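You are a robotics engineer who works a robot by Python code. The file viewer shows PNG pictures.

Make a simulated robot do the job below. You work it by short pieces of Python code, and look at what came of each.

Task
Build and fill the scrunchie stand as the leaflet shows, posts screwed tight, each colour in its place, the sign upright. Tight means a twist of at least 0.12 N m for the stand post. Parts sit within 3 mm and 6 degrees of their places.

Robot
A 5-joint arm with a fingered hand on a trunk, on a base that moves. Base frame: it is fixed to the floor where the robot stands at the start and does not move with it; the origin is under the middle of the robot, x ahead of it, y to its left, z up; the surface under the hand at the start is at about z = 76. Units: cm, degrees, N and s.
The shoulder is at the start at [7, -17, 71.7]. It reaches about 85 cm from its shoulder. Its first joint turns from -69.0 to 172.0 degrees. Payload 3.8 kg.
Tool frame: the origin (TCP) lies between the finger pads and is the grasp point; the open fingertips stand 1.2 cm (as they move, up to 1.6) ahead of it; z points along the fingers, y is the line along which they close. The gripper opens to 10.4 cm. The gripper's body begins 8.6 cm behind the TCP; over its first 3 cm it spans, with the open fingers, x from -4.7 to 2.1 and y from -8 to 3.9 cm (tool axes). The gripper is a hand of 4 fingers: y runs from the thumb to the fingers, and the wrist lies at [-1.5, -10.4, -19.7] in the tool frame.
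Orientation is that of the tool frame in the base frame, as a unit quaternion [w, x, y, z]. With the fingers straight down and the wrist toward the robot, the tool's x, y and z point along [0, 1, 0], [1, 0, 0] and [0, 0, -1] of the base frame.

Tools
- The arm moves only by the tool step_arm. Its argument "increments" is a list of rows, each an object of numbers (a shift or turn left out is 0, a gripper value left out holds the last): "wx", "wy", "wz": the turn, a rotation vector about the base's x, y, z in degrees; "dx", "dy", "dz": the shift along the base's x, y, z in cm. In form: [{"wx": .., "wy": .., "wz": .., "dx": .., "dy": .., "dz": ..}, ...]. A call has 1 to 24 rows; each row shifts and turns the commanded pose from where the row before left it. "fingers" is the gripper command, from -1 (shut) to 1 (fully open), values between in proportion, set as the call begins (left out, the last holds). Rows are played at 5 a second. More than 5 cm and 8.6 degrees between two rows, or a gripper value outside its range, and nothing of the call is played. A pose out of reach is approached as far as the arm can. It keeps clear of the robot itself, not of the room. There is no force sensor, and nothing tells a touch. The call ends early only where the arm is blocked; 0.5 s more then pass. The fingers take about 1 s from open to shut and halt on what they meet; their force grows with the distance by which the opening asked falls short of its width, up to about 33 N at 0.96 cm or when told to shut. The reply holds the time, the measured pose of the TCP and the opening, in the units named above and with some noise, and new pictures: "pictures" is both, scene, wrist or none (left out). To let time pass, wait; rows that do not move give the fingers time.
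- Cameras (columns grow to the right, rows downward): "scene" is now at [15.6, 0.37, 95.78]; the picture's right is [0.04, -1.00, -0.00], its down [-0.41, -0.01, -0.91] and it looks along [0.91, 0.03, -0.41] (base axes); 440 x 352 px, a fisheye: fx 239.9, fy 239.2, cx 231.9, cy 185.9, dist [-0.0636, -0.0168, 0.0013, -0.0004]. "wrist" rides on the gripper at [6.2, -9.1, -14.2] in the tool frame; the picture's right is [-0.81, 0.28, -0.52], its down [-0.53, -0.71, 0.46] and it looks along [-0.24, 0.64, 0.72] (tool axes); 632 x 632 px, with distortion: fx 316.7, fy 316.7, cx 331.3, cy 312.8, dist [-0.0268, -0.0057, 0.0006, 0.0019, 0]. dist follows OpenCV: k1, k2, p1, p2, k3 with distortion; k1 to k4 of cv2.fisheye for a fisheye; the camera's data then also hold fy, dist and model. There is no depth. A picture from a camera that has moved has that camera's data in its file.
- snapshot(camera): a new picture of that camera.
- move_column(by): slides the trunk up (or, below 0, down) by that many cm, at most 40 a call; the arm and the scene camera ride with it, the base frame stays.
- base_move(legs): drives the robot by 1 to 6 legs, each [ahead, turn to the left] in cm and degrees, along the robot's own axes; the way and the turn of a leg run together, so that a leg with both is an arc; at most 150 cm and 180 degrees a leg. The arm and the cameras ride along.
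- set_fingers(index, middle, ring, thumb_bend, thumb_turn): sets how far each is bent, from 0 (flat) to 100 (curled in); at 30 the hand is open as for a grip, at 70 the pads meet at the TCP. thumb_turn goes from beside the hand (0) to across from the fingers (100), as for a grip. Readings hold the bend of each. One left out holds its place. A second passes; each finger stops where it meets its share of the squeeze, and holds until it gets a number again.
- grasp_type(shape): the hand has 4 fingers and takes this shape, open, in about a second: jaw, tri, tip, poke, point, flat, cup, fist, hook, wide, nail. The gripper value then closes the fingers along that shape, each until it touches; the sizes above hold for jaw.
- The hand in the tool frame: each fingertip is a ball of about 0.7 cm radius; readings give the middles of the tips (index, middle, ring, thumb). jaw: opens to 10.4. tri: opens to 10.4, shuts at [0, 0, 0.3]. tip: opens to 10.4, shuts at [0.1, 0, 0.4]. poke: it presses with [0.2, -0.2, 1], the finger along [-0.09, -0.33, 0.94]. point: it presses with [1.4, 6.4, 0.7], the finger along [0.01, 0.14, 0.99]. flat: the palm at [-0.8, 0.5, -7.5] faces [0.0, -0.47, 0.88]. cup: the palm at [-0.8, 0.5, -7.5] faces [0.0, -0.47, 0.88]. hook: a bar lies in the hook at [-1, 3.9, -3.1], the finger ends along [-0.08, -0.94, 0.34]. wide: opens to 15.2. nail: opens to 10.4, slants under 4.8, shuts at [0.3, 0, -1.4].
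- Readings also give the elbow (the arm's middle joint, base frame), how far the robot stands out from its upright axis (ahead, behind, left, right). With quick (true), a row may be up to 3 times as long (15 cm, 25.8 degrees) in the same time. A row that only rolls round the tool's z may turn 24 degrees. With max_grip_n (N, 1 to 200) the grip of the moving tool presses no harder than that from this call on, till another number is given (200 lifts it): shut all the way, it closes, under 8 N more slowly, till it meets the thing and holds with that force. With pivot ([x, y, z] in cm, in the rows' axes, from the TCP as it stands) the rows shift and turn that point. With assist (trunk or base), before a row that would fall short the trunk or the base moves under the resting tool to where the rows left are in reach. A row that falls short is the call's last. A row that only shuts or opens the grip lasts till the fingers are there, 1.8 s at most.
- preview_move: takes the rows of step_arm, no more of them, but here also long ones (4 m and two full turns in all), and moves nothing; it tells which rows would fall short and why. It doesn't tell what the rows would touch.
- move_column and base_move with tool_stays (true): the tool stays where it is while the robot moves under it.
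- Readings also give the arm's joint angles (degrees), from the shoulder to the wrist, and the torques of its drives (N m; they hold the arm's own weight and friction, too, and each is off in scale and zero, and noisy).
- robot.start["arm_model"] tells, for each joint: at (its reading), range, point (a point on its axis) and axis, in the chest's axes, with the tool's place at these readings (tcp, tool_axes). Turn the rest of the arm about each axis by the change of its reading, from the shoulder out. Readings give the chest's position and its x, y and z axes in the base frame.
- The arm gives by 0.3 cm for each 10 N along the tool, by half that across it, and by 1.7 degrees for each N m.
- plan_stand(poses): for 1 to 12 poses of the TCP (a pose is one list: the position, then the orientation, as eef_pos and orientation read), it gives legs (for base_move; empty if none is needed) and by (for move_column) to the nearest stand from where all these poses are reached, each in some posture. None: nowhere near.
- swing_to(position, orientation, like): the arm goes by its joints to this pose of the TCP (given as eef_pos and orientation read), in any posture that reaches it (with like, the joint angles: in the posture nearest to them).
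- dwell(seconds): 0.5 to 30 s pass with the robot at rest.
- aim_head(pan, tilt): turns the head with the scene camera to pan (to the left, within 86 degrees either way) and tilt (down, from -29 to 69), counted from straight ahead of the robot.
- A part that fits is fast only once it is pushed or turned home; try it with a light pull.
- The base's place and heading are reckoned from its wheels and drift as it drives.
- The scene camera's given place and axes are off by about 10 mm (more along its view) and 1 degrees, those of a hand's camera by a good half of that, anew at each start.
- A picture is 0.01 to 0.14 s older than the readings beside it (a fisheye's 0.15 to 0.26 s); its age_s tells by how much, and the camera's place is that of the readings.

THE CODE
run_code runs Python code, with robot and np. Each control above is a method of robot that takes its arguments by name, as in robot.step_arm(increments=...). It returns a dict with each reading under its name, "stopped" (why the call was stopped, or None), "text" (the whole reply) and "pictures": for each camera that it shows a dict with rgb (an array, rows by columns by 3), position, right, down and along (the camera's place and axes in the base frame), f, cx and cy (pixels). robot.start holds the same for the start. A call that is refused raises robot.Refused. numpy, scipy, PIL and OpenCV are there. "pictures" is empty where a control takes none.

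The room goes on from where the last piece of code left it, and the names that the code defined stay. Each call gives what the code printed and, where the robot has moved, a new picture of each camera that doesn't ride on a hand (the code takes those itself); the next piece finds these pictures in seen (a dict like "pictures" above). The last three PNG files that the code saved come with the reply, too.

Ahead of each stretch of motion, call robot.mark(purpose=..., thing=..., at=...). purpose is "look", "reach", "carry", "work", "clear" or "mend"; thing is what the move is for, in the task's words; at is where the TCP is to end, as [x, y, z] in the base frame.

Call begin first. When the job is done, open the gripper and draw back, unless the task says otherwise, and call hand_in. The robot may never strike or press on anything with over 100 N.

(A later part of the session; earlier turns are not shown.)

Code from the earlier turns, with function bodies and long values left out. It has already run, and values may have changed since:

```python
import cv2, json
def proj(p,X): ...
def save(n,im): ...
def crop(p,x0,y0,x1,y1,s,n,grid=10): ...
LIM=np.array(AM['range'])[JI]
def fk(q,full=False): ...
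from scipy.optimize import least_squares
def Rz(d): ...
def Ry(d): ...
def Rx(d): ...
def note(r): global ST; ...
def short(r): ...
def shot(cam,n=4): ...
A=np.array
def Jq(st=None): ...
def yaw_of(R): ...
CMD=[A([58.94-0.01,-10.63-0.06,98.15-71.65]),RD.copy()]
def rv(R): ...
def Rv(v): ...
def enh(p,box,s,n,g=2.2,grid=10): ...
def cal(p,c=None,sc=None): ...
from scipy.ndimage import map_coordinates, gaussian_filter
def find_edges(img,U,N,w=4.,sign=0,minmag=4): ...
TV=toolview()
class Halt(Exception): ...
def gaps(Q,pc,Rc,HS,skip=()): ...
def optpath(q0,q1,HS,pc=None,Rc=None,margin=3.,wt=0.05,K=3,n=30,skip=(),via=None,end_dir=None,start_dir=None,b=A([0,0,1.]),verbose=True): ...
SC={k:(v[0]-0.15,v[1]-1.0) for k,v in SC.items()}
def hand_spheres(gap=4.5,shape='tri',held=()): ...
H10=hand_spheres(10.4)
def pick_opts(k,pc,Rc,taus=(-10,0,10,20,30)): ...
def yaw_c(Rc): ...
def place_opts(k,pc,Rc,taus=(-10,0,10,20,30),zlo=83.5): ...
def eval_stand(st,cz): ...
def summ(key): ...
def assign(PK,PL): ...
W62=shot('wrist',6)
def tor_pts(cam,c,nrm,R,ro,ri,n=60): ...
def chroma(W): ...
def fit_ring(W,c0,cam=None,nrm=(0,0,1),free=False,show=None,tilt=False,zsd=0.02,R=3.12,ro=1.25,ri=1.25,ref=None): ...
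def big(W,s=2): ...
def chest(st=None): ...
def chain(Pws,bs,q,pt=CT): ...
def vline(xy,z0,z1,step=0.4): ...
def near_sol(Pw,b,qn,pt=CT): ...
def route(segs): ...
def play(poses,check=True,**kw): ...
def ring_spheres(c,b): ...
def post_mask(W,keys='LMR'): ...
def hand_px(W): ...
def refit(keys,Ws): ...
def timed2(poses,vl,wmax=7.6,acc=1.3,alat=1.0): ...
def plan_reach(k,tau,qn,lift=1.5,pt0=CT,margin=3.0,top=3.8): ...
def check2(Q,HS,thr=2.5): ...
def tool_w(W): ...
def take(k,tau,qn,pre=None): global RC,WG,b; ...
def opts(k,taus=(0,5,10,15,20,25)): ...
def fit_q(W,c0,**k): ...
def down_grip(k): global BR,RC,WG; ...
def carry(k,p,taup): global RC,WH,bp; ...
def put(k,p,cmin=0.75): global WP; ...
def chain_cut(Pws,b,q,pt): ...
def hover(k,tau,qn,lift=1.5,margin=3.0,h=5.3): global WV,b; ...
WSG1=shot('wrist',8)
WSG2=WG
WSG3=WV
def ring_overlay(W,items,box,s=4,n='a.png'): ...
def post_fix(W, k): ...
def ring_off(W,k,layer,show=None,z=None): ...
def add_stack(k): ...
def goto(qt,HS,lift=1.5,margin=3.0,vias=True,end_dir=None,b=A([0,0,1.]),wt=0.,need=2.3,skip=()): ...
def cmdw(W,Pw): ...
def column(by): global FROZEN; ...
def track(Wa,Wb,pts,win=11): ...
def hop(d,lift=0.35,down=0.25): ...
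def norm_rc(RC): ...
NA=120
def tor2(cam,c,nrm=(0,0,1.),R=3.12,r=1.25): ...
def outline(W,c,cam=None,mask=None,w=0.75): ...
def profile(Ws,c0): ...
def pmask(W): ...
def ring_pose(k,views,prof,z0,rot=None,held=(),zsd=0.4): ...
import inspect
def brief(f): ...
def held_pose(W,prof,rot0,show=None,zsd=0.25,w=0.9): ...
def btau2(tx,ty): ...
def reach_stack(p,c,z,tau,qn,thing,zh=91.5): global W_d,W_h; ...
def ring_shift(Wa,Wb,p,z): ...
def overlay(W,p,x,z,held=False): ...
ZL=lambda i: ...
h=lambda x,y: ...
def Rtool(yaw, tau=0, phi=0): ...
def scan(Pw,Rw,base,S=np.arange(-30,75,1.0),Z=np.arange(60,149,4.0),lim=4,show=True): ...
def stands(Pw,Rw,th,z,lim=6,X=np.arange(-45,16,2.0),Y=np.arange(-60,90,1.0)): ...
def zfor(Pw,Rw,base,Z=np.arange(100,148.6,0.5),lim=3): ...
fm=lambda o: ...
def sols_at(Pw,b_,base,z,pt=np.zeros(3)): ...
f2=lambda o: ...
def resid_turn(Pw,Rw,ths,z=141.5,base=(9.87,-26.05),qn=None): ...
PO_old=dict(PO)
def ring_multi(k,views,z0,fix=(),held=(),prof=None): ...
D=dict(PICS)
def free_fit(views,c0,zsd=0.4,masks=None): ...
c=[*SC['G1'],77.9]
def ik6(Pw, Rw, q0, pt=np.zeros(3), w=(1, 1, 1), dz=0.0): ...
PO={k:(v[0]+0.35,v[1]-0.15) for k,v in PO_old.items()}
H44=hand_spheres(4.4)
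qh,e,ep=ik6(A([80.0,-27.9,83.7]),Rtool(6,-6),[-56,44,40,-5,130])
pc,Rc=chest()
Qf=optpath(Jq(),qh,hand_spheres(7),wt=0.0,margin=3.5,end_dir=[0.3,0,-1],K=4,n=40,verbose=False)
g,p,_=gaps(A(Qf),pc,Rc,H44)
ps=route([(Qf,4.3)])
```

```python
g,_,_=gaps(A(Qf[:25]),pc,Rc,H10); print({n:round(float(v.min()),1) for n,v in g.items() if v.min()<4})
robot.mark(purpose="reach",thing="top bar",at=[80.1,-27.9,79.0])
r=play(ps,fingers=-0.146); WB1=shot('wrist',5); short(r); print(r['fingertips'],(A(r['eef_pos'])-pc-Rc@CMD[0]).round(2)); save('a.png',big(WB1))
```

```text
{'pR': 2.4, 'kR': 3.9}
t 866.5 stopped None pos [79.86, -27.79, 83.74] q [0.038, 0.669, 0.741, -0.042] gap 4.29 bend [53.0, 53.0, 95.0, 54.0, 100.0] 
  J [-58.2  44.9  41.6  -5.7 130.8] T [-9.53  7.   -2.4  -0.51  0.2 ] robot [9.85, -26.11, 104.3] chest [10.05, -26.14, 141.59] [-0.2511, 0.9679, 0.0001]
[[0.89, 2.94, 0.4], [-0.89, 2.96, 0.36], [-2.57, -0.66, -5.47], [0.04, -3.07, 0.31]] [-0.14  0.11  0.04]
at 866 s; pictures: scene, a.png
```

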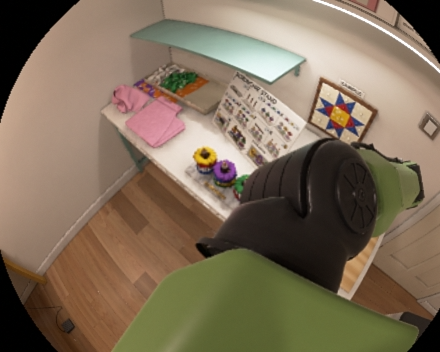

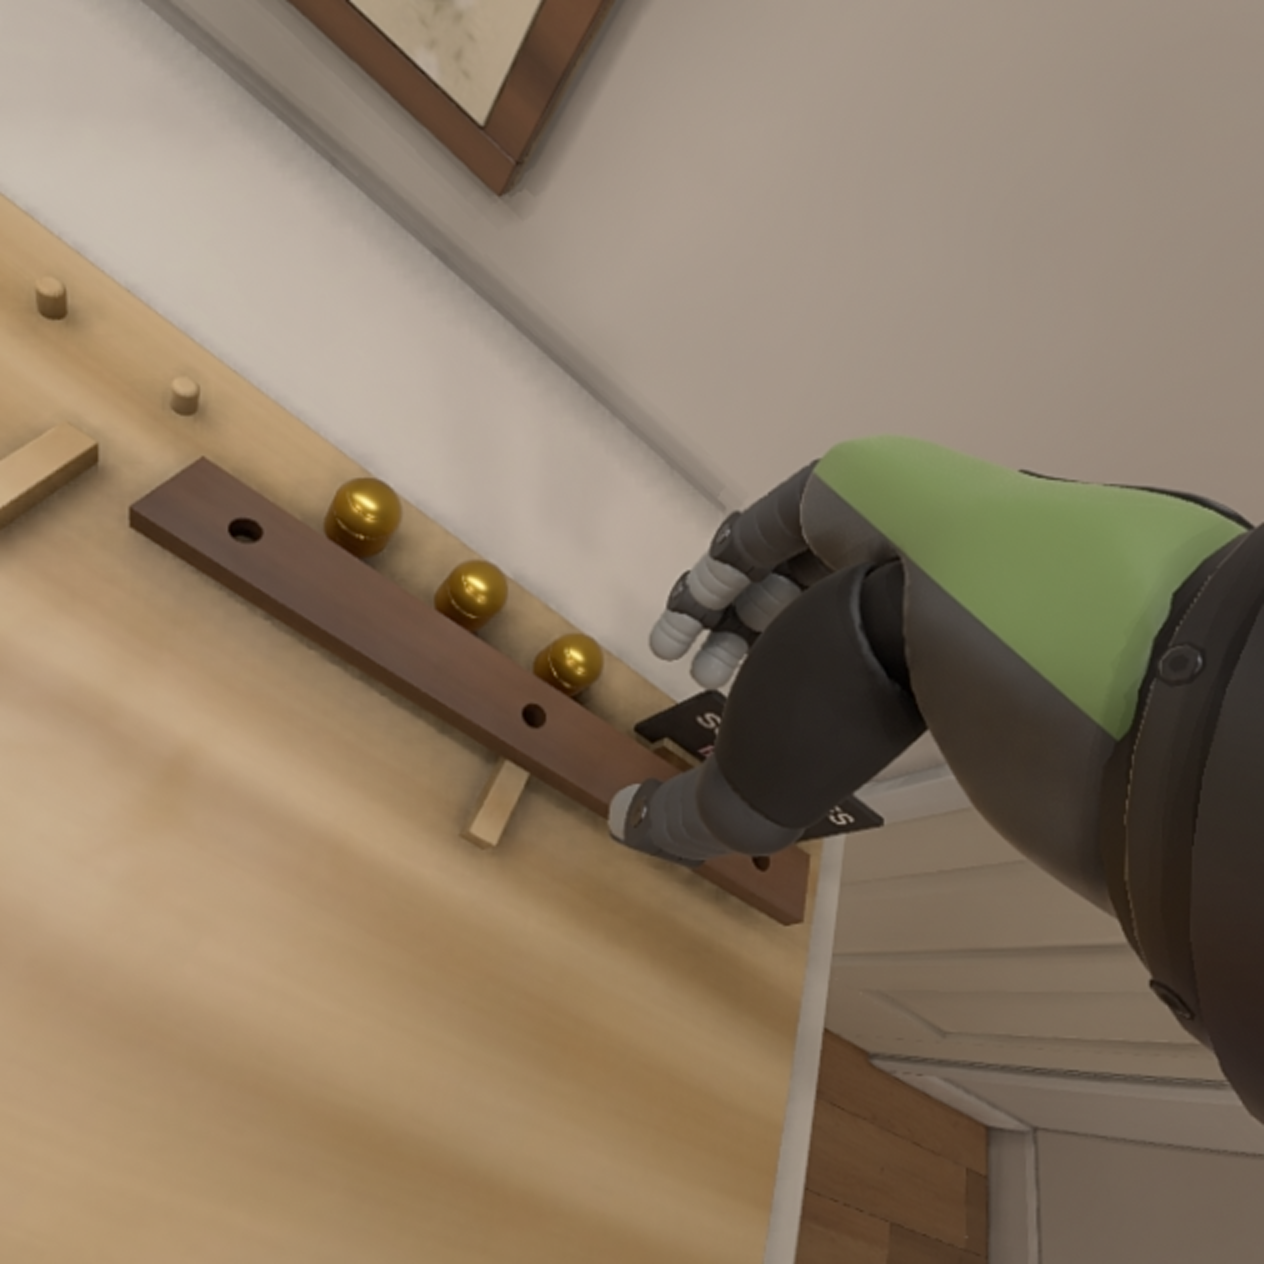

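```python
crop(enh(WB1) if False else WB1,55,215,215,305,9,'a.png'); crop(WB1,205,270,375,430,8,'b.png'); crop(WB1,340,370,450,470,10,'c.png'); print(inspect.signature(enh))
```

```text
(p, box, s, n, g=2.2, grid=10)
at 866 s; pictures: a.png, b.png, c.png
```

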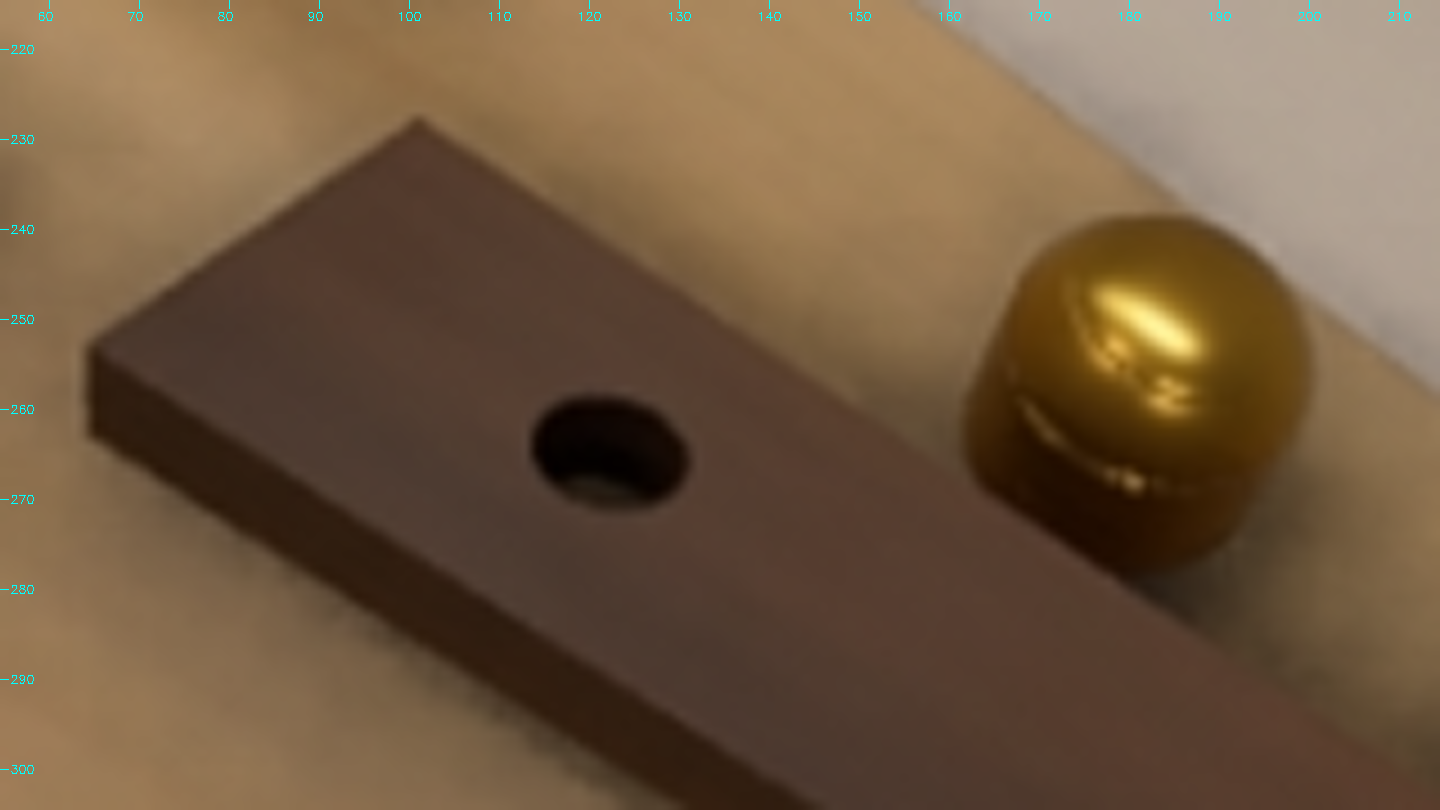

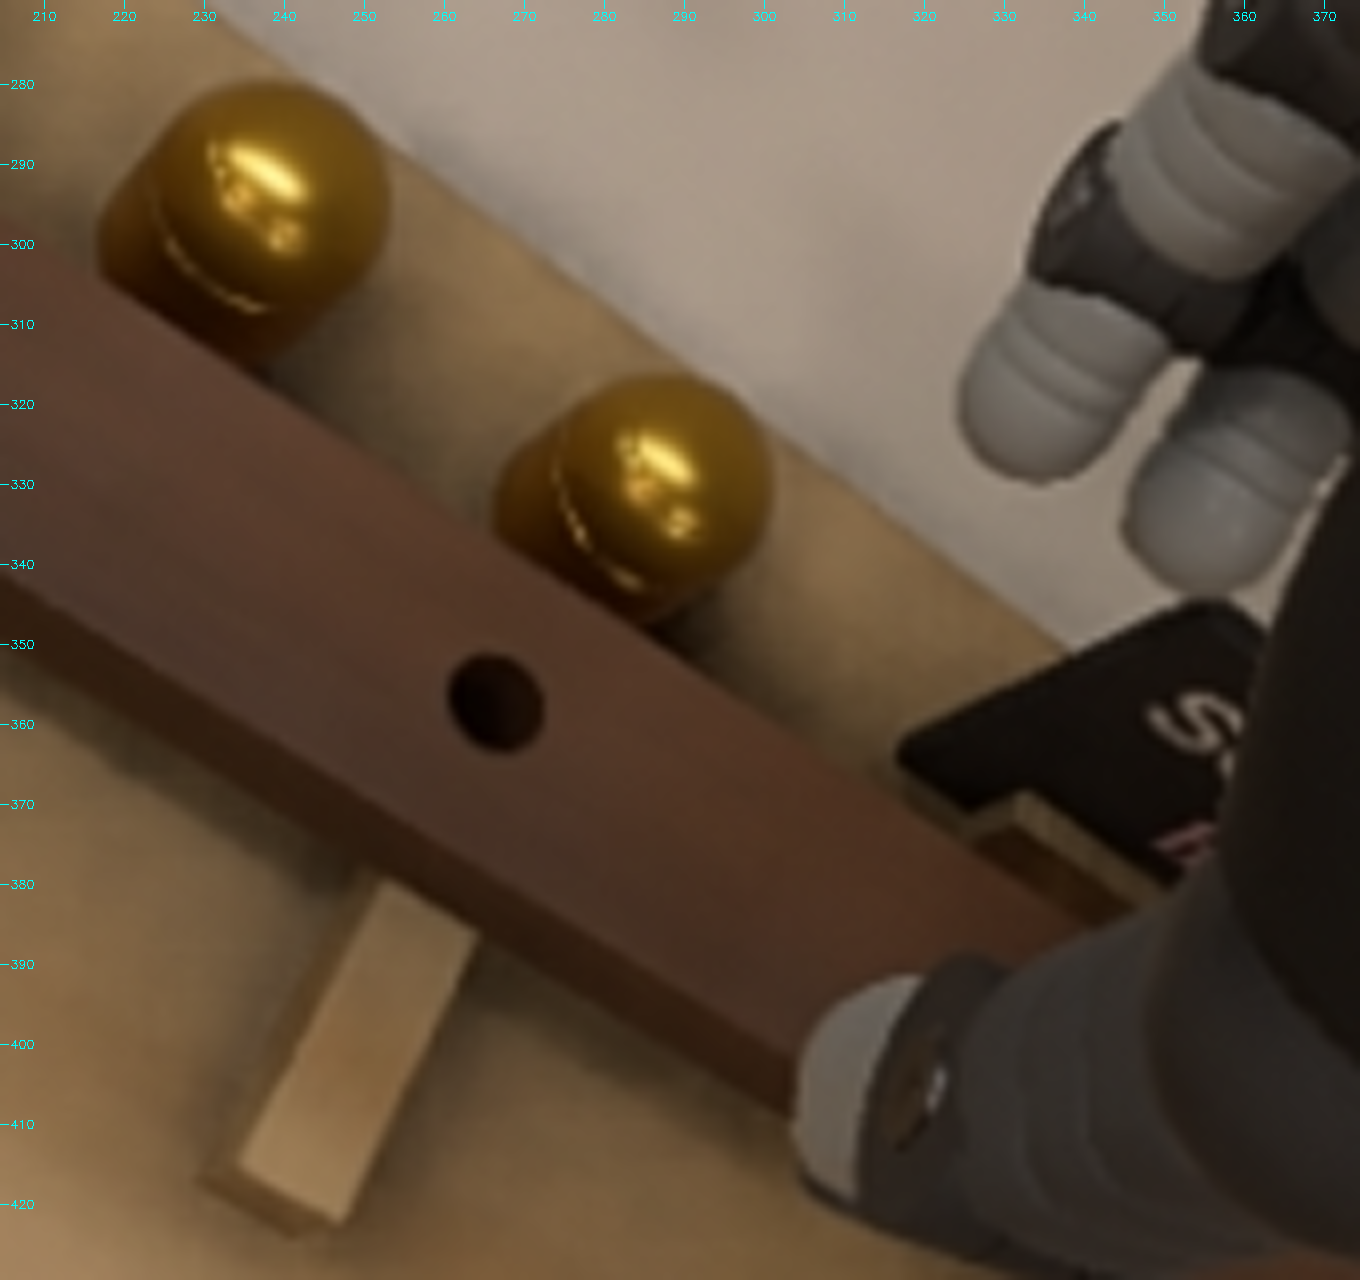

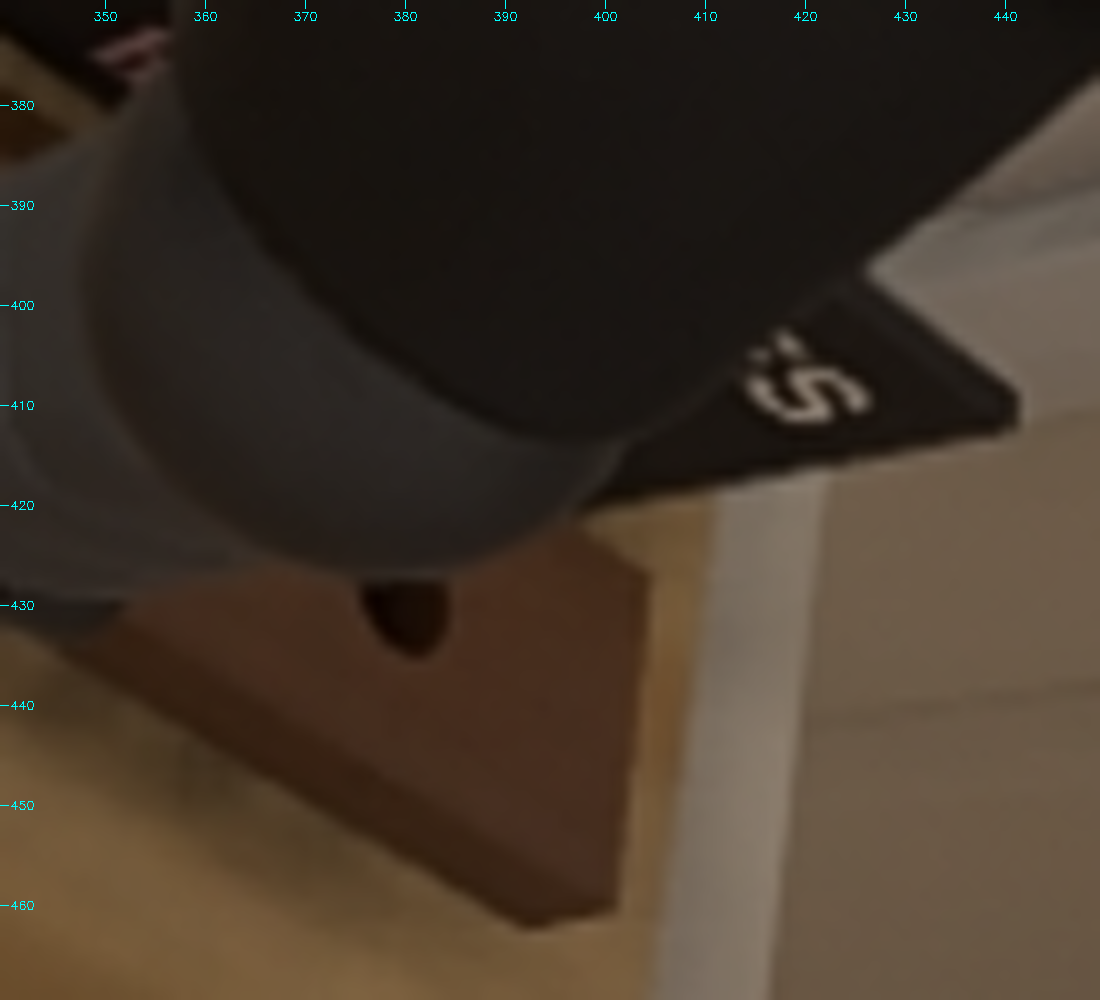

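```python
def Rbar(yaw,pitch,roll):
    # bar axes: e0 across (away from robot), e1 along (to the left), e2 up
    return Rz(yaw)@Rx(pitch)@Ry(roll)
def barpts(c,R,L,Wd,T,s):
    d={'h1':[0,s,0],'h2':[0,0,0],'h3':[0,-s,0],'lbt':[Wd/2,L/2,0],'lft':[-Wd/2,L/2,0],'lfb':[-Wd/2,L/2,-T],'rbt':[Wd/2,-L/2,0],'rft':[-Wd/2,-L/2,0],'rfb':[-Wd/2,-L/2,-T]}
    return {k:c+R@A(v) for k,v in d.items()}
OBS=[(WB1,{'h1':(122.4,264.8),'lbt':(101.1,227.4),'lft':(64.2,252.8),'lfb':(64.2,262.9),'h2':(266.5,357.5),'h3':(380.2,430.1),'rbt':(404.6,426.8),'rft':(401.2,460.3),'rfb':(392.5,462.6),'k1':(183.4,254.0),'k2':(238.3,294.3),'k3':(287.3,330.0),'slb':(356.4,344.1),'srf':(441.5,412.3),'srb':(441.6,408.7),'sbl':(316.1,365.1),'rl':(234.1,415.1),'rr':(247.1,422.4),'rlb':(229.5,417.0)}),
 (WSG1,{'h2':h(260,570),'h3':h(552,549),'rft':h(617,570),'rbt':h(602,523),'rfb':h(614,583),'k3':h(274,508),'k2':h(127,513),'slb':h(393,441),'srb':h(633,452),'srf':h(635,458),'rl':h(275,686),'rr':h(307,684),'rlb':h(277,697)}),
 (WSG2,{'h2':h(192,483),'h3':h(558,451),'rft':h(637,474),'rbt':h(609,423),'rfb':h(633,492),'k3':h(202,410),'slb':h(353,314),'srb':h(642,334),'srf':h(645,340),'rl':h(227,629),'rr':h(269,623),'rlb':h(230,646)}),
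 (WSG3,{'h1':h(684,524),'lbt':h(681,490),'lft':h(638,493),'lfb':h(633,508),'h3':h(968,915),'rft':h(994,1000),'rbt':h(1028,962),'rfb':h(977,1004),'srf':h(1126,968),'srb':h(1133,962)}),
 (W62,{'h2':h(920,848),'h3':h(1025,953),'k3':h(931,823),'k2':h(891,780),'slb':h(1008,850),'srb':h(1096,950)})]
def scene_pts(x):
    P=barpts(x[:3],Rbar(*x[3:6]),x[6],x[7],x[8],x[9])
    for i,k in enumerate(('k1','k2','k3')): P[k]=A([x[10+2*i],x[11+2*i],x[16]])
    Rs=Rz(x[20]); c=x[17:20]; Ls,Ts,Hs=x[21:24]
    P['slb']=c+Rs@[Ts/2,Ls/2,0]; P['srb']=c+Rs@[Ts/2,-Ls/2,0]; P['srf']=c+Rs@[-Ts/2,-Ls/2,0]; P['sbl']=c+Rs@[-Ts/2,Ls/2,-Hs]
    P['rl']=x[24:27]; P['rr']=x[24:27]+Rz(6)@[0,-x[27],0]; P['rlb']=A([x[24],x[25],76.75]); return P
def camx(W,d,dr):
    c=dict(cal(W)); R=Rv(np.radians(dr)); c['position']=c['position']+d
    for k in('right','down','along'): c[k]=R@c[k]
    return c
x0=np.r_[80.2,-25,78.8,6,-4,0,25.5,2.6,0.9,10.5,82.4,-16.4,82.9,-20.8,83.4,-25.3,78.3,84.5,-34.4,81.7,6,9.9,0.4,4.7,76,-24.5,77.6,0.9,np.zeros(3+6*4)]
def res(x):
    P=scene_pts(x); out=[]
    for i,(W,o) in enumerate(OBS):
        if i==0: c=cal(W)
        else: e=x[31+6*(i-1):37+6*(i-1)]; c=camx(W,e[:3]+[x[28],x[29],0],e[3:]+[0,0,x[30]])
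        out.append((proj(c,A([P[k] for k in o]))-A(list(o.values()))).ravel()/(0.35 if i==0 else 0.6))
    e=x[31:].reshape(4,6); return np.r_[np.concatenate(out),(e[:,:3]/0.15).ravel(),(e[:,3:]/0.35).ravel(),x[28:30]/1.0,x[30]/1.0,(P['lfb'][2]-76.75)/0.15,(x[9]-10.53)/0.06,x[5]/1.0]
so=least_squares(res,x0,loss='soft_l1'); XB=x=so.x; P=scene_pts(x)
print('rms',np.sqrt(np.mean(so.fun**2)).round(2)); print('bar',x[:10].round(2)); print('knobs',x[10:17].round(2)); print('sign',x[17:24].round(2)); print('rest',x[24:28].round(2),'frame',x[28:31].round(2)); print({k:v.round(2).tolist() for k,v in P.items()})
c=cal(WB1); print('knob r',[round(rp/316.7*np.linalg.norm(P[k]-c['position'])*((P[k]-c['position'])@c['along']/np.linalg.norm(P[k]-c['position']))**1.5,2) for k,rp in (('k1',16.7),('k2',15),('k3',13.8))]); print(so.fun[:38].round(1))
```

```text
rms 0.79
bar [ 80.1  -25.61  78.71   5.04  -3.86   3.37  26.35   2.82   0.95  10.66]
knobs [ 82.32 -16.88  82.71 -21.35  83.18 -25.84  78.5 ]
sign [ 84.28 -35.02  81.76   5.86  10.06   0.33   5.03]
rest [ 76.05 -26.17  77.56   0.99] frame [-0.17 -0.49 -0.18]
{'h1': [79.16, -15.02, 77.99], 'h2': [80.1, -25.61, 78.71], 'h3': [81.03, -36.21, 79.43], 'lbt': [80.34, -12.4, 77.74], 'lft': [77.54, -12.64, 77.9], 'lfb': [77.49, -12.71, 76.96], 'rbt': [82.65, -38.59, 79.51], 'rft': [79.85, -38.83, 79.68], 'rfb': [79.8, -38.89, 78.73], 'k1': [82.32, -16.88, 78.5], 'k2': [82.71, -21.35, 78.5], 'k3': [83.18, -25.84, 78.5], 'slb': [83.93, -30.0, 81.76], 'srb': [84.96, -40.0, 81.76], 'srf': [84.63, -40.04, 81.76], 'sbl': [83.6, -30.03, 76.73], 'rl': [76.05, -26.17, 77.56], 'rr': [76.15, -27.15, 77.56], 'rlb': [76.05, -26.17, 76.75]}
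knob r [np.float64(1.06), np.float64(1.05), np.float64(1.05)]
[-0.4  0.3 -0.3  0.6 -0.   0.4  0.5 -1.1  0.5 -0.1 -0.2 -3.1  0.9  1.3
 -0.3  1.2  0.2 -0.5  0.  -0.  -0.6  0.4  0.5 -0.6 -0.2 -1.4 -0.6  0.1
 -0.1  0.2  0.2  0.4  0.3  0.1 -0.3 -0.1 -0.  -0.1]
at 866 s; pictures: none, as the robot has not moved
```

```python
def res(x):
    P=scene_pts(x); out=[]
    for i,(W,o) in enumerate(OBS):
        if i==0: c=cal(W)
        else: e=x[31+6*(i-1):37+6*(i-1)]; c=camx(W,e[:3]+[x[28],x[29],0],e[3:]+[0,0,x[30]])
        out.append((proj(c,A([P[k] for k in o]))-A(list(o.values()))).ravel()/(0.35 if i==0 else 0.6))
    e=x[31:].reshape(4,6); lbb=P['lbt']+P['lfb']-P['lft']
    return np.r_[np.concatenate(out),(e[:,:3]/0.15).ravel(),(e[:,3:]/0.35).ravel(),x[28:30]/1.0,x[30]/1.0,(lbb[2]-76.75)/0.2,(x[9]-10.53)/0.03,x[5]/10.0]
so=least_squares(res,XB,loss='soft_l1'); XB=x=so.x; P=PB_=scene_pts(x)
print('rms',np.sqrt(np.mean(so.fun**2)).round(2)); print('bar',x[:10].round(2)); print('knobs',x[10:17].round(2)); print('sign',x[17:24].round(2)); print('rest',x[24:28].round(2),'frame',x[28:31].round(2)); print({k:v.round(2).tolist() for k,v in P.items()}); print(so.fun[:38].round(1))
# hole size
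c=cal(WB1); Rb=Rbar(*x[3:6]); im=crop(WB1,100,245,145,285,20,'a.png'); a=np.linspace(0,6.28,40)
for rr,col in ((0.45,(0,255,0)),(0.5,(255,0,0))):
    for u in proj(c,P['h1']+rr*(np.cos(a)[:,None]*Rb[:,0]+np.sin(a)[:,None]*Rb[:,1])): cv2.circle(im,(int((u[0]-100+.5)*20),int((u[1]-245+.5)*20)),2,col,-1)
save('a.png',im)
# hand model overlay
im=crop(WB1,290,200,500,440,5,'b.png')
for s in hand_spheres(4.55)[14:]:
    v=s[:3]-TV['position']; e1=np.cross(v,[1,0,0.]); e1/=np.linalg.norm(e1); e2=np.cross(v,e1); e2/=np.linalg.norm(e2)
    for u in proj(TV,s[:3]+s[3]*(np.cos(a)[:,None]*e1+np.sin(a)[:,None]*e2)): cv2.circle(im,(int((u[0]-290+.5)*5),int((u[1]-200+.5)*5)),1,(0,255,0),-1)
save('b.png',im)
```

```text
rms 0.75
bar [ 80.05 -25.6   78.79   5.08  -3.81   3.87  26.23   2.81   0.94  10.61]
knobs [ 82.29 -16.89  82.68 -21.35  83.14 -25.82  78.56]
sign [ 84.22 -34.97  81.82   5.88  10.02   0.33   5.01]
rest [ 76.04 -26.17  77.57   0.99] frame [-0.15 -0.51 -0.12]
{'h1': [79.11, -15.06, 78.08], 'h2': [80.05, -25.6, 78.79], 'h3': [80.99, -36.15, 79.49], 'lbt': [80.29, -12.45, 77.82], 'lft': [77.49, -12.68, 78.01], 'lfb': [77.44, -12.75, 77.07], 'rbt': [82.61, -38.52, 79.56], 'rft': [79.81, -38.76, 79.75], 'rfb': [79.75, -38.83, 78.82], 'k1': [82.29, -16.89, 78.56], 'k2': [82.68, -21.35, 78.56], 'k3': [83.14, -25.82, 78.56], 'slb': [83.87, -29.97, 81.82], 'srb': [84.9, -39.93, 81.82], 'srf': [84.57, -39.97, 81.82], 'sbl': [83.55, -30.0, 76.81], 'rl': [76.04, -26.17, 77.57], 'rr': [76.15, -27.15, 77.57], 'rlb': [76.04, -26.17, 76.75]}
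[-0.2  0.5 -0.1  1.   0.   0.3  0.2 -1.   0.7  0.1 -0.3 -3.1  0.4  1.2
 -0.1  1.1  0.3 -0.4 -0.   0.  -0.6  0.3  0.4 -0.5 -0.2 -1.3 -0.6  0.1
 -0.2  0.2  0.2  0.5  0.3 -0.1 -0.3 -0.3 -0.3 -0.2]
at 866 s; pictures: a.png, b.png
```

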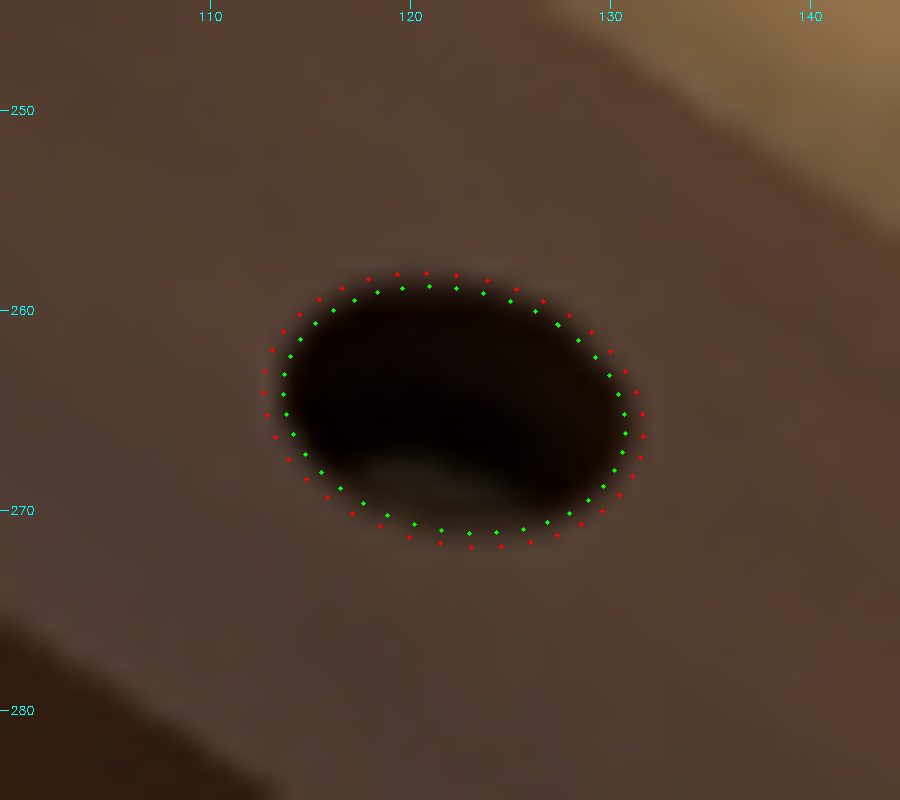

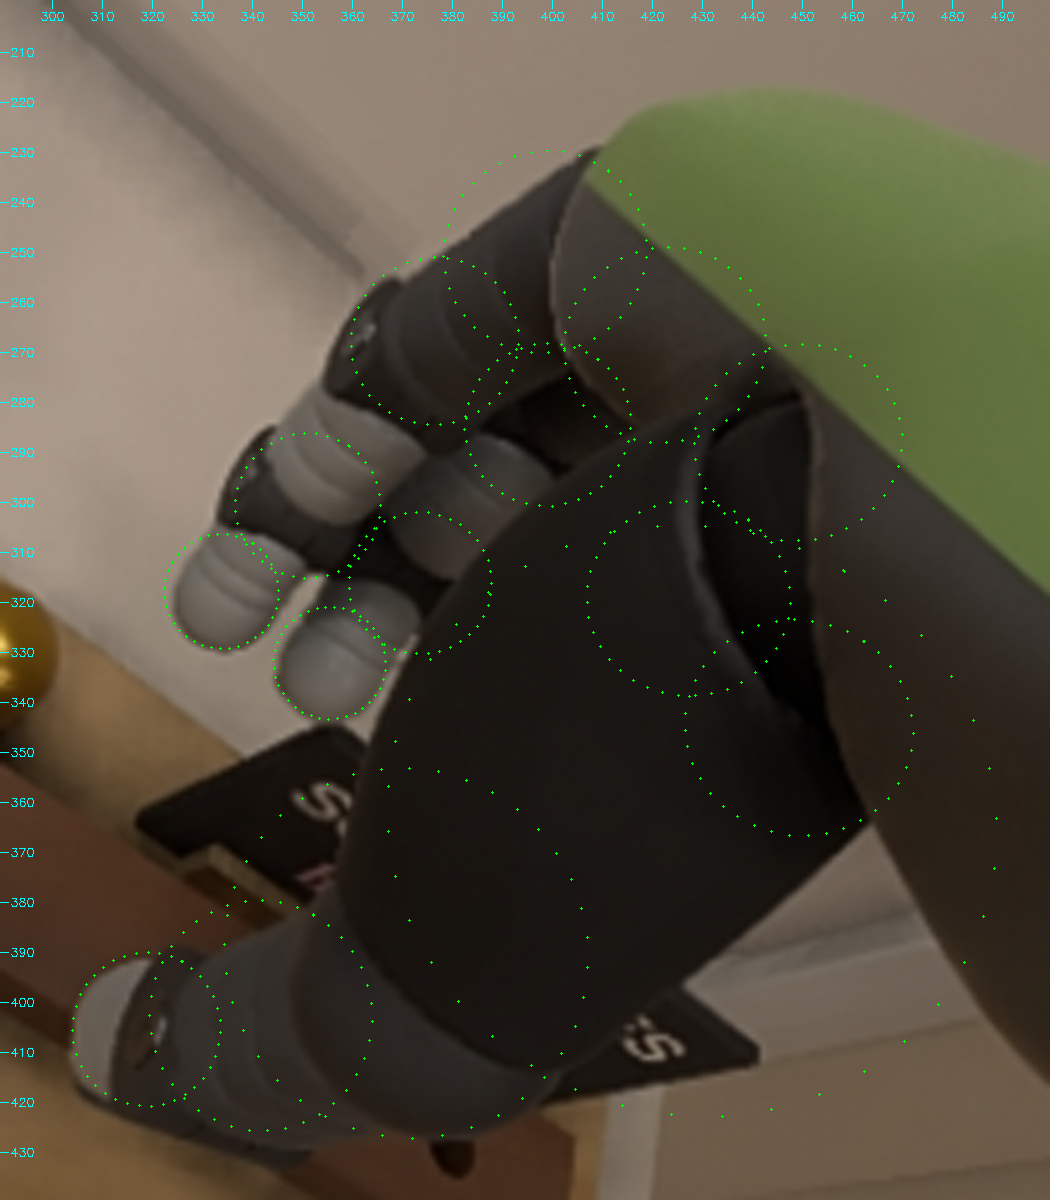

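```python
def fine_hand(hf,ht,xs=(0.89,-0.89)):
    S=[]
    for x in xs:
        K=A([[x,hf,0.38,0.70],[x,hf+0.42,-1.5,0.83],[x,hf*0.55+3.05,-3.6,0.97],[x,hf*0.25+3.6,-5.6,1.05]])
        S+=[K[i]+(K[i+1]-K[i])*f for i in range(3) for f in np.linspace(0,1,6)]
    K=A([[0.03,-ht,0.3,0.78],[0,-ht*0.8-1.1,-2.3,1.05]]); S+=[K[0]+(K[1]-K[0])*f for f in np.linspace(0,1,5)]
    return A(S)
def sd_obox(X,c,R,half):
    d=np.abs((X-c)@R)-half; return np.linalg.norm(np.maximum(d,0),axis=1)+np.minimum(d.max(1),0)
def sd_knob(X,k,r=1.05): return np.linalg.norm(X-np.c_[0*X[:,0]+k[0],0*X[:,0]+k[1],np.clip(X[:,2],76.75,k[2])],axis=1)-r
Rb=Rbar(*XB[3:6]); cb=XB[:3]-Rb[:,2]*XB[8]/2; hb=A([XB[7],XB[6],XB[8]])/2
Rs=Rz(XB[20]); cs=XB[17:20]-[0,0,2.5]; hs=A([0.17,5.0,2.5])
def clr(p,R,HS,dzs=(0,0.5,1,2,3)):
    X=np.vstack([p+HS[:,:3]@R.T+[0,0,d] for d in dzs]); r=np.tile(HS[:,3],len(dzs))
    return A([(sd_knob(X,PB_['k3'])-r).min(),(sd_obox(X,cs,Rs,hs)-r).min(),(sd_obox(X,cb,Rb,hb)-r).min(),(sd_obox(X,A([77.95,-26.45,77.16]),Rz(6),A([2.0,0.5,0.41]))-r).min()])
from scipy.optimize import minimize
for hf in (2.95,2.6):
  for tau,roll in ((-4,2),(-7,2),(-10,2),(-13,2)):
    R=Ry(roll)@Rtool(5,tau); HS=fine_hand(hf,hf+0.1)
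    def P3(v): t=cb+Rb@[v[0],v[1],0.05]; return t-R@[0,hf,0.38]
    f=lambda v:-np.min(clr(P3(v),R,HS)[:3]*[1,1,0.8])
    so=minimize(f,[2.35,-2.9],method='Nelder-Mead'); p=P3(so.x); 
    best=min(((np.linalg.norm(ik6(p,R,[-55,44,38,-4,128],dz=dz)[1]),dz) for dz in np.arange(-8,-1.9,1.0))); q,e,ep=ik6(p,R,[-55,44,38,-4,128],dz=best[1])
    print(hf,tau,so.x.round(2),p.round(2),clr(p,R,HS).round(2),'dz',best[1],q.round(0),e.round(1))
```

```text
2.95 -4 [ 2.2  -3.02] [ 79.55 -28.68  78.9 ] [0.05 0.05 0.06 1.37] dz -4.0 [-55.  43.  34.   1. 130.] [-0.1  0.1 -0. ]
2.95 -7 [ 2.24 -3.12] [ 79.6  -28.76  78.9 ] [0.08 0.08 0.1  1.46] dz -6.0 [-63.  46.  46.  -6. 134.] [ 0.3 -0.3  0.2]
2.95 -10 [ 2.28 -3.22] [ 79.64 -28.83  78.91] [0.11 0.11 0.14 1.53] dz -6.0 [-63.  46.  47.  -9. 133.] [ 1.3 -1.3  1. ]
2.95 -13 [ 2.3 -3.3] [ 79.67 -28.9   78.91] [0.13 0.13 0.16 1.61] dz -6.0 [-63.  46.  49. -13. 131.] [ 2.3 -2.3  1.9]
2.6 -4 [ 2.2  -3.02] [ 79.9  -28.65  78.89] [0.05 0.05 0.06 1.37] dz -4.0 [-53.  43.  32.   2. 129.] [ 0.1 -0.2  0.1]
2.6 -7 [ 2.24 -3.12] [ 79.95 -28.73  78.89] [0.08 0.08 0.1  1.45] dz -6.0 [-62.  46.  44.  -5. 134.] [ 0.5 -0.5  0.3]
2.6 -10 [ 2.28 -3.21] [ 79.99 -28.8   78.89] [0.11 0.11 0.14 1.53] dz -6.0 [-62.  46.  46.  -8. 132.] [ 1.5 -1.5  1.1]
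2.6 -13 [ 2.3 -3.3] [ 80.02 -28.87  78.89] [0.13 0.13 0.16 1.61] dz -6.0 [-62.  46.  47. -12. 131.] [ 2.4 -2.5  2. ]
at 866 s; pictures: none, as the robot has not moved
```

```python
pt,Rt=tool_w(WB1); pc,Rc=chest(); pcm=pc+Rc@CMD[0]; print('cam tool',pt.round(2),'cmd',pcm.round(2),np.degrees(rv(Rt@(Rc@CMD[1]).T)).round(1),'vs bar',np.degrees(rv(Rt@(Rb@Rtool(0)).T)).round(1))
hf=2.55
tipi=cb+Rb@[1.4+0.72+0.42,-2.62,0.08]; pg=tipi-Rt@[0.89,hf,0.38]; print('grip TCP',pg.round(2),'move',(pg-pt).round(2))
HS=np.vstack([fine_hand(hf,3.2,xs=(0.89,)),fine_hand(6.3,3.2,xs=(-0.89,)),hand_spheres(4.4)[-3:]]); print(clr(pg,Rt,HS).round(2))
th_=pg+Rt@[0.03,-2.1,0.3]; print('thumb in bar',((th_-cb)@Rb).round(2),'index',((pg+Rt@[0.89,2.1,0.38]-cb)@Rb).round(2),'middle',((pg+Rt@[-0.89,2.1,0.38]-cb)@Rb).round(2))
d=pg-pt; q,e,ep=ik6(pcm+[d[0],d[1],0],Rc@CMD[1],Jq()); print(q.round(0),e.round(1))
```

```text
cam tool [ 79.96 -27.98  83.82] cmd [ 80.  -27.9  83.7] [-0.1  0.1  0.1] vs bar [-2.2 -3.5  1.1]
grip TCP [ 80.34 -29.12  78.9 ] move [ 0.37 -1.14 -4.92]
[0.39 0.8  0.41 1.84]
thumb in bar [-2.1  -3.54 -0.07] index [ 2.09 -2.63  0.05] middle [ 2.11 -4.4   0.14]
[-56.  44.  36.  -2. 129.] [-0.1  0.1 -0.1]
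at 866 s; pictures: none, as the robot has not moved
```

```python
def move_tool(d,n=1,Rw=None,w=(1,1,1),**kw):
    # small shift (world) of the commanded pose along the arm's feasible poses
    pc,Rc=chest(); p0=pc+Rc@CMD[0]; R0_=Rc@CMD[1]; q,_,_=ik6(p0,R0_,Jq()); pf,Rf=fk(q); dR=CMD[1]@Rf.T; poses=[tuple(CMD)]
    for i in range(1,n+1):
        Rt_=R0_ if Rw is None else Rv(rv(Rw@R0_.T)*i/n)@R0_
        q,e,ep=ik6(p0+A(d,float)*i/n,Rt_,q,w=w); p,R=fk(q); poses.append((p,R))
        if ep>0.05: raise Halt('ik %.2f'%ep)
    print('  q',q.round(0),'e',e.round(1)); return play(poses,**kw)
r=move_tool([d[0],d[1],0],2,max_grip_n=20)
r=note(robot.set_fingers(index=56,middle=27,thumb_bend=52)); print(r['bend'],r['fingertips'],r['shape'],(A(r['eef_pos'])-pc-Rc@CMD[0]).round(2))
WB2=shot('wrist',5)
def scene_overlay(W,n,box=(40,180,470,480),s=3,P=None):
    P=P or PB_; im=crop(W,*box,s,n)
    for k,v in P.items():
        u=proj(cal(W),v[None])[0]; cv2.drawMarker(im,(int((u[0]-box[0]+.5)*s),int((u[1]-box[1]+.5)*s)),(0,255,0),cv2.MARKER_CROSS,9,1)
    save(n,im)
scene_overlay(WB2,'a.png')
```

```text
q [-56.  44.  36.  -2. 129.] e [-0.1  0.1 -0.1]
[56.0, 28.0, 95.0, 50.0, 100.0] [[0.56, 2.54, 0.36], [-1.08, 6.16, 0.4], [-2.57, -0.66, -5.47], [-0.03, -3.2, 0.33]] fingers [-0.13 -0.08  0.06]
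at 869 s; pictures: scene, a.png
```

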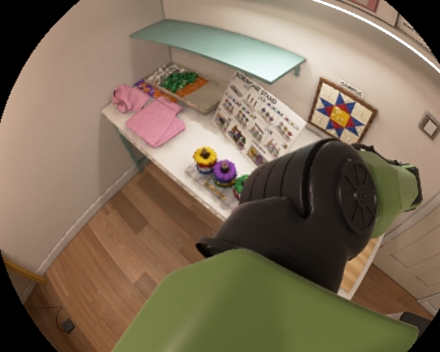

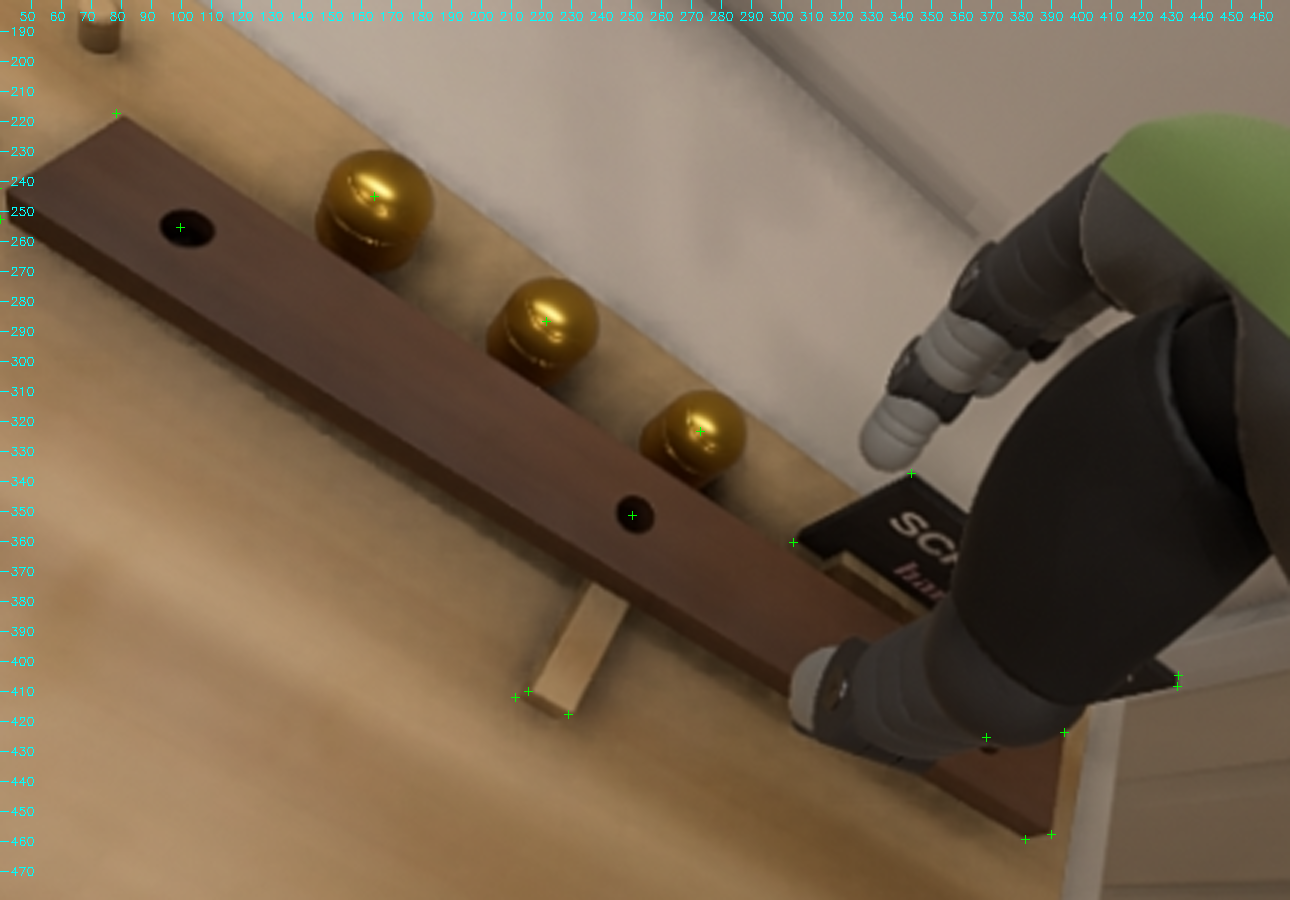

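```python
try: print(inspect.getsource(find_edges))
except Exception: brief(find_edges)
BL,BW,BT,BS_,BH=26.2,2.8,0.94,10.6,0.46
def bar_model(dims=None):
    L,Wd,T,s,rh=dims or (BL,BW,BT,BS_,BH); P=[];Tg=[];tag=[]
    def line(a,b,n,t):
        a=A(a,float); b=A(b,float)
        for f in np.linspace(0.04,0.96,n): P.append(a+(b-a)*f); Tg.append((b-a)/np.linalg.norm(b-a)); tag.append(t)
    line([Wd/2,-L/2,0],[Wd/2,L/2,0],60,0); line([-Wd/2,-L/2,0],[-Wd/2,L/2,0],60,1); line([-Wd/2,-L/2,-T],[-Wd/2,L/2,-T],60,2)
    line([-Wd/2,L/2,0],[Wd/2,L/2,0],12,3); line([-Wd/2,-L/2,0],[Wd/2,-L/2,0],12,4); line([-Wd/2,L/2,0],[-Wd/2,L/2,-T],4,5); line([-Wd/2,-L/2,0],[-Wd/2,-L/2,-T],4,6)
    for i,y in enumerate((s,0,-s)):
        for a in np.linspace(0,2*np.pi,20,endpoint=False): P.append(A([rh*np.cos(a),y+rh*np.sin(a),0])); Tg.append(A([-np.sin(a),np.cos(a),0])); tag.append(7+i)
    return A(P),A(Tg),A(tag)
def thumb_mask(W,ht=None):
    m=np.zeros((632,632),np.uint8); tp=A(W['st']['fingertips']); a=np.linspace(0,6.28,24); ht=-tp[3,1]
    S=[[*tp[3],0.85],[0,-ht*0.8-1.1,-2.3,1.15],[0.3,-ht/2-2.3,-5,1.75],[0.5,-3.9,-8.2,2.3]]; ch=[S]
    for t in tp[:2]: ch.append([[*t,0.78],[t[0],t[1]+0.42,-1.5,0.92],[t[0],t[1]*0.55+3.05,-3.6,1.05],[t[0],t[1]*0.25+3.6,-5.6,1.2]])
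    ch.append([[0,3,-8,2.2],[0,-4,-11,3]]); ch.append([[-2.6,2.5,-4.5,1.2],[-2.5,-0.3,-6.3,1.2]])
    for S in ch:
        C=[]
        for s in A(S,float):
            v=s[:3]-TV['position']; e1=np.cross(v,[1,0,0.]); e1/=np.linalg.norm(e1); e2=np.cross(v,e1); e2/=np.linalg.norm(e2); C.append(proj(TV,s[:3]+s[3]*(np.cos(a)[:,None]*e1+np.sin(a)[:,None]*e2)))
        for u,v in zip(C[:-1],C[1:]): cv2.fillConvexPoly(m,cv2.convexHull(np.vstack([u,v]).round().astype(np.int32)),1)
    return m
def fit_bar(W,c0,R0_,cam=None,show=None,ws=(3.5,2.5,1.5),sd=(1,1,1,5,5,5),box=(20,170,500,500),dims=None,mask=None):
    cam=cam or cal(W); img=gaussian_filter(W['rgbf'],(0.5,0.5,0)); P,Tg,tag=bar_model(dims); hm=thumb_mask(W) if mask is None else mask; x=np.zeros(6)
    def geo(x): return A(c0)+x[:3],Rv(np.radians(x[3:]))@R0_
    def pr(x):
        c,R=geo(x); X=c+P@R.T; U=proj(cam,X); t=proj(cam,X+0.02*Tg@R.T)-U; t/=np.linalg.norm(t,axis=1,keepdims=True); return U,np.c_[-t[:,1],t[:,0]]
    for w in ws:
        U,N=pr(x); E,ok=find_edges(img,U,N,w,sign=0,minmag=3); Ui=np.clip(U.round().astype(int),0,631); ok&=(hm[Ui[:,1],Ui[:,0]]==0)&(U>4).all(1)&(U<627).all(1)
        so=least_squares(lambda y:np.r_[((E-pr(y)[0])*N).sum(1)[ok]/0.35,y/A(sd)*3],x,loss='cauchy'); x=so.x
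    c,R=geo(x); e=((E-pr(x)[0])*N).sum(1)
    print('  bar fit dx',x.round(2),'n',ok.sum(),'res',{int(t):round(float(np.median(e[ok&(tag==t)])),2) for t in set(tag) if (ok&(tag==t)).sum()>2},'mad',np.median(abs(e[ok])).round(2))
    if show:
        s=3; im=crop(W,*box,s,show); U,_=pr(x)
        for u,o in zip(U,ok): cv2.circle(im,(int((u[0]-box[0]+.5)*s),int((u[1]-box[1]+.5)*s)),1,(0,255,0) if o else (255,0,255),-1)
        save(show,im)
    return c,R
c1,R1_=fit_bar(WB1,XB[:3],Rb); c2,R2_=fit_bar(WB2,XB[:3],Rb,show='a.png')
for W,c,R in ((WB1,c1,R1_),(WB2,c2,R2_)):
    pt,Rt=tool_w(W); tp=A(W['st']['fingertips']); print('tips in bar frame',((pt+tp@Rt.T-c)@R).round(2).tolist())
```

```text
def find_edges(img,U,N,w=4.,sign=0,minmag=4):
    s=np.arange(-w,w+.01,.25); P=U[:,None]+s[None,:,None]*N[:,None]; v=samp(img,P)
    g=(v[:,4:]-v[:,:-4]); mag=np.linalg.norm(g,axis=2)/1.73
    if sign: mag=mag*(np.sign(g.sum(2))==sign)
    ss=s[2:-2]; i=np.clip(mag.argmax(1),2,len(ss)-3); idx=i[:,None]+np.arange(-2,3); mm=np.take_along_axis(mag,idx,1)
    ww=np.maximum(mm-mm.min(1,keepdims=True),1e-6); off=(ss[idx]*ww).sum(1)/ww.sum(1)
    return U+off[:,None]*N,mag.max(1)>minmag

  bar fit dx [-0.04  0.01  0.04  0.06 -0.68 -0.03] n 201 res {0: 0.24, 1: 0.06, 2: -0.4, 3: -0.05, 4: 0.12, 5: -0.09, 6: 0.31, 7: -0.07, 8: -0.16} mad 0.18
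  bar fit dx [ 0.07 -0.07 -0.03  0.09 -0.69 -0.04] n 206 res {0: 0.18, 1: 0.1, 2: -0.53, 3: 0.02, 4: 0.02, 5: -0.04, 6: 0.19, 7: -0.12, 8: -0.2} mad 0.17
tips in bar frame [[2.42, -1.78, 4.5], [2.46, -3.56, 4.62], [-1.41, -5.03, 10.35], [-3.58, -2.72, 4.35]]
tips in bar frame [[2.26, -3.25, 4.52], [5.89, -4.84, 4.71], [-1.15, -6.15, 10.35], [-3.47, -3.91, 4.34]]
at 869 s; pictures: a.png
```

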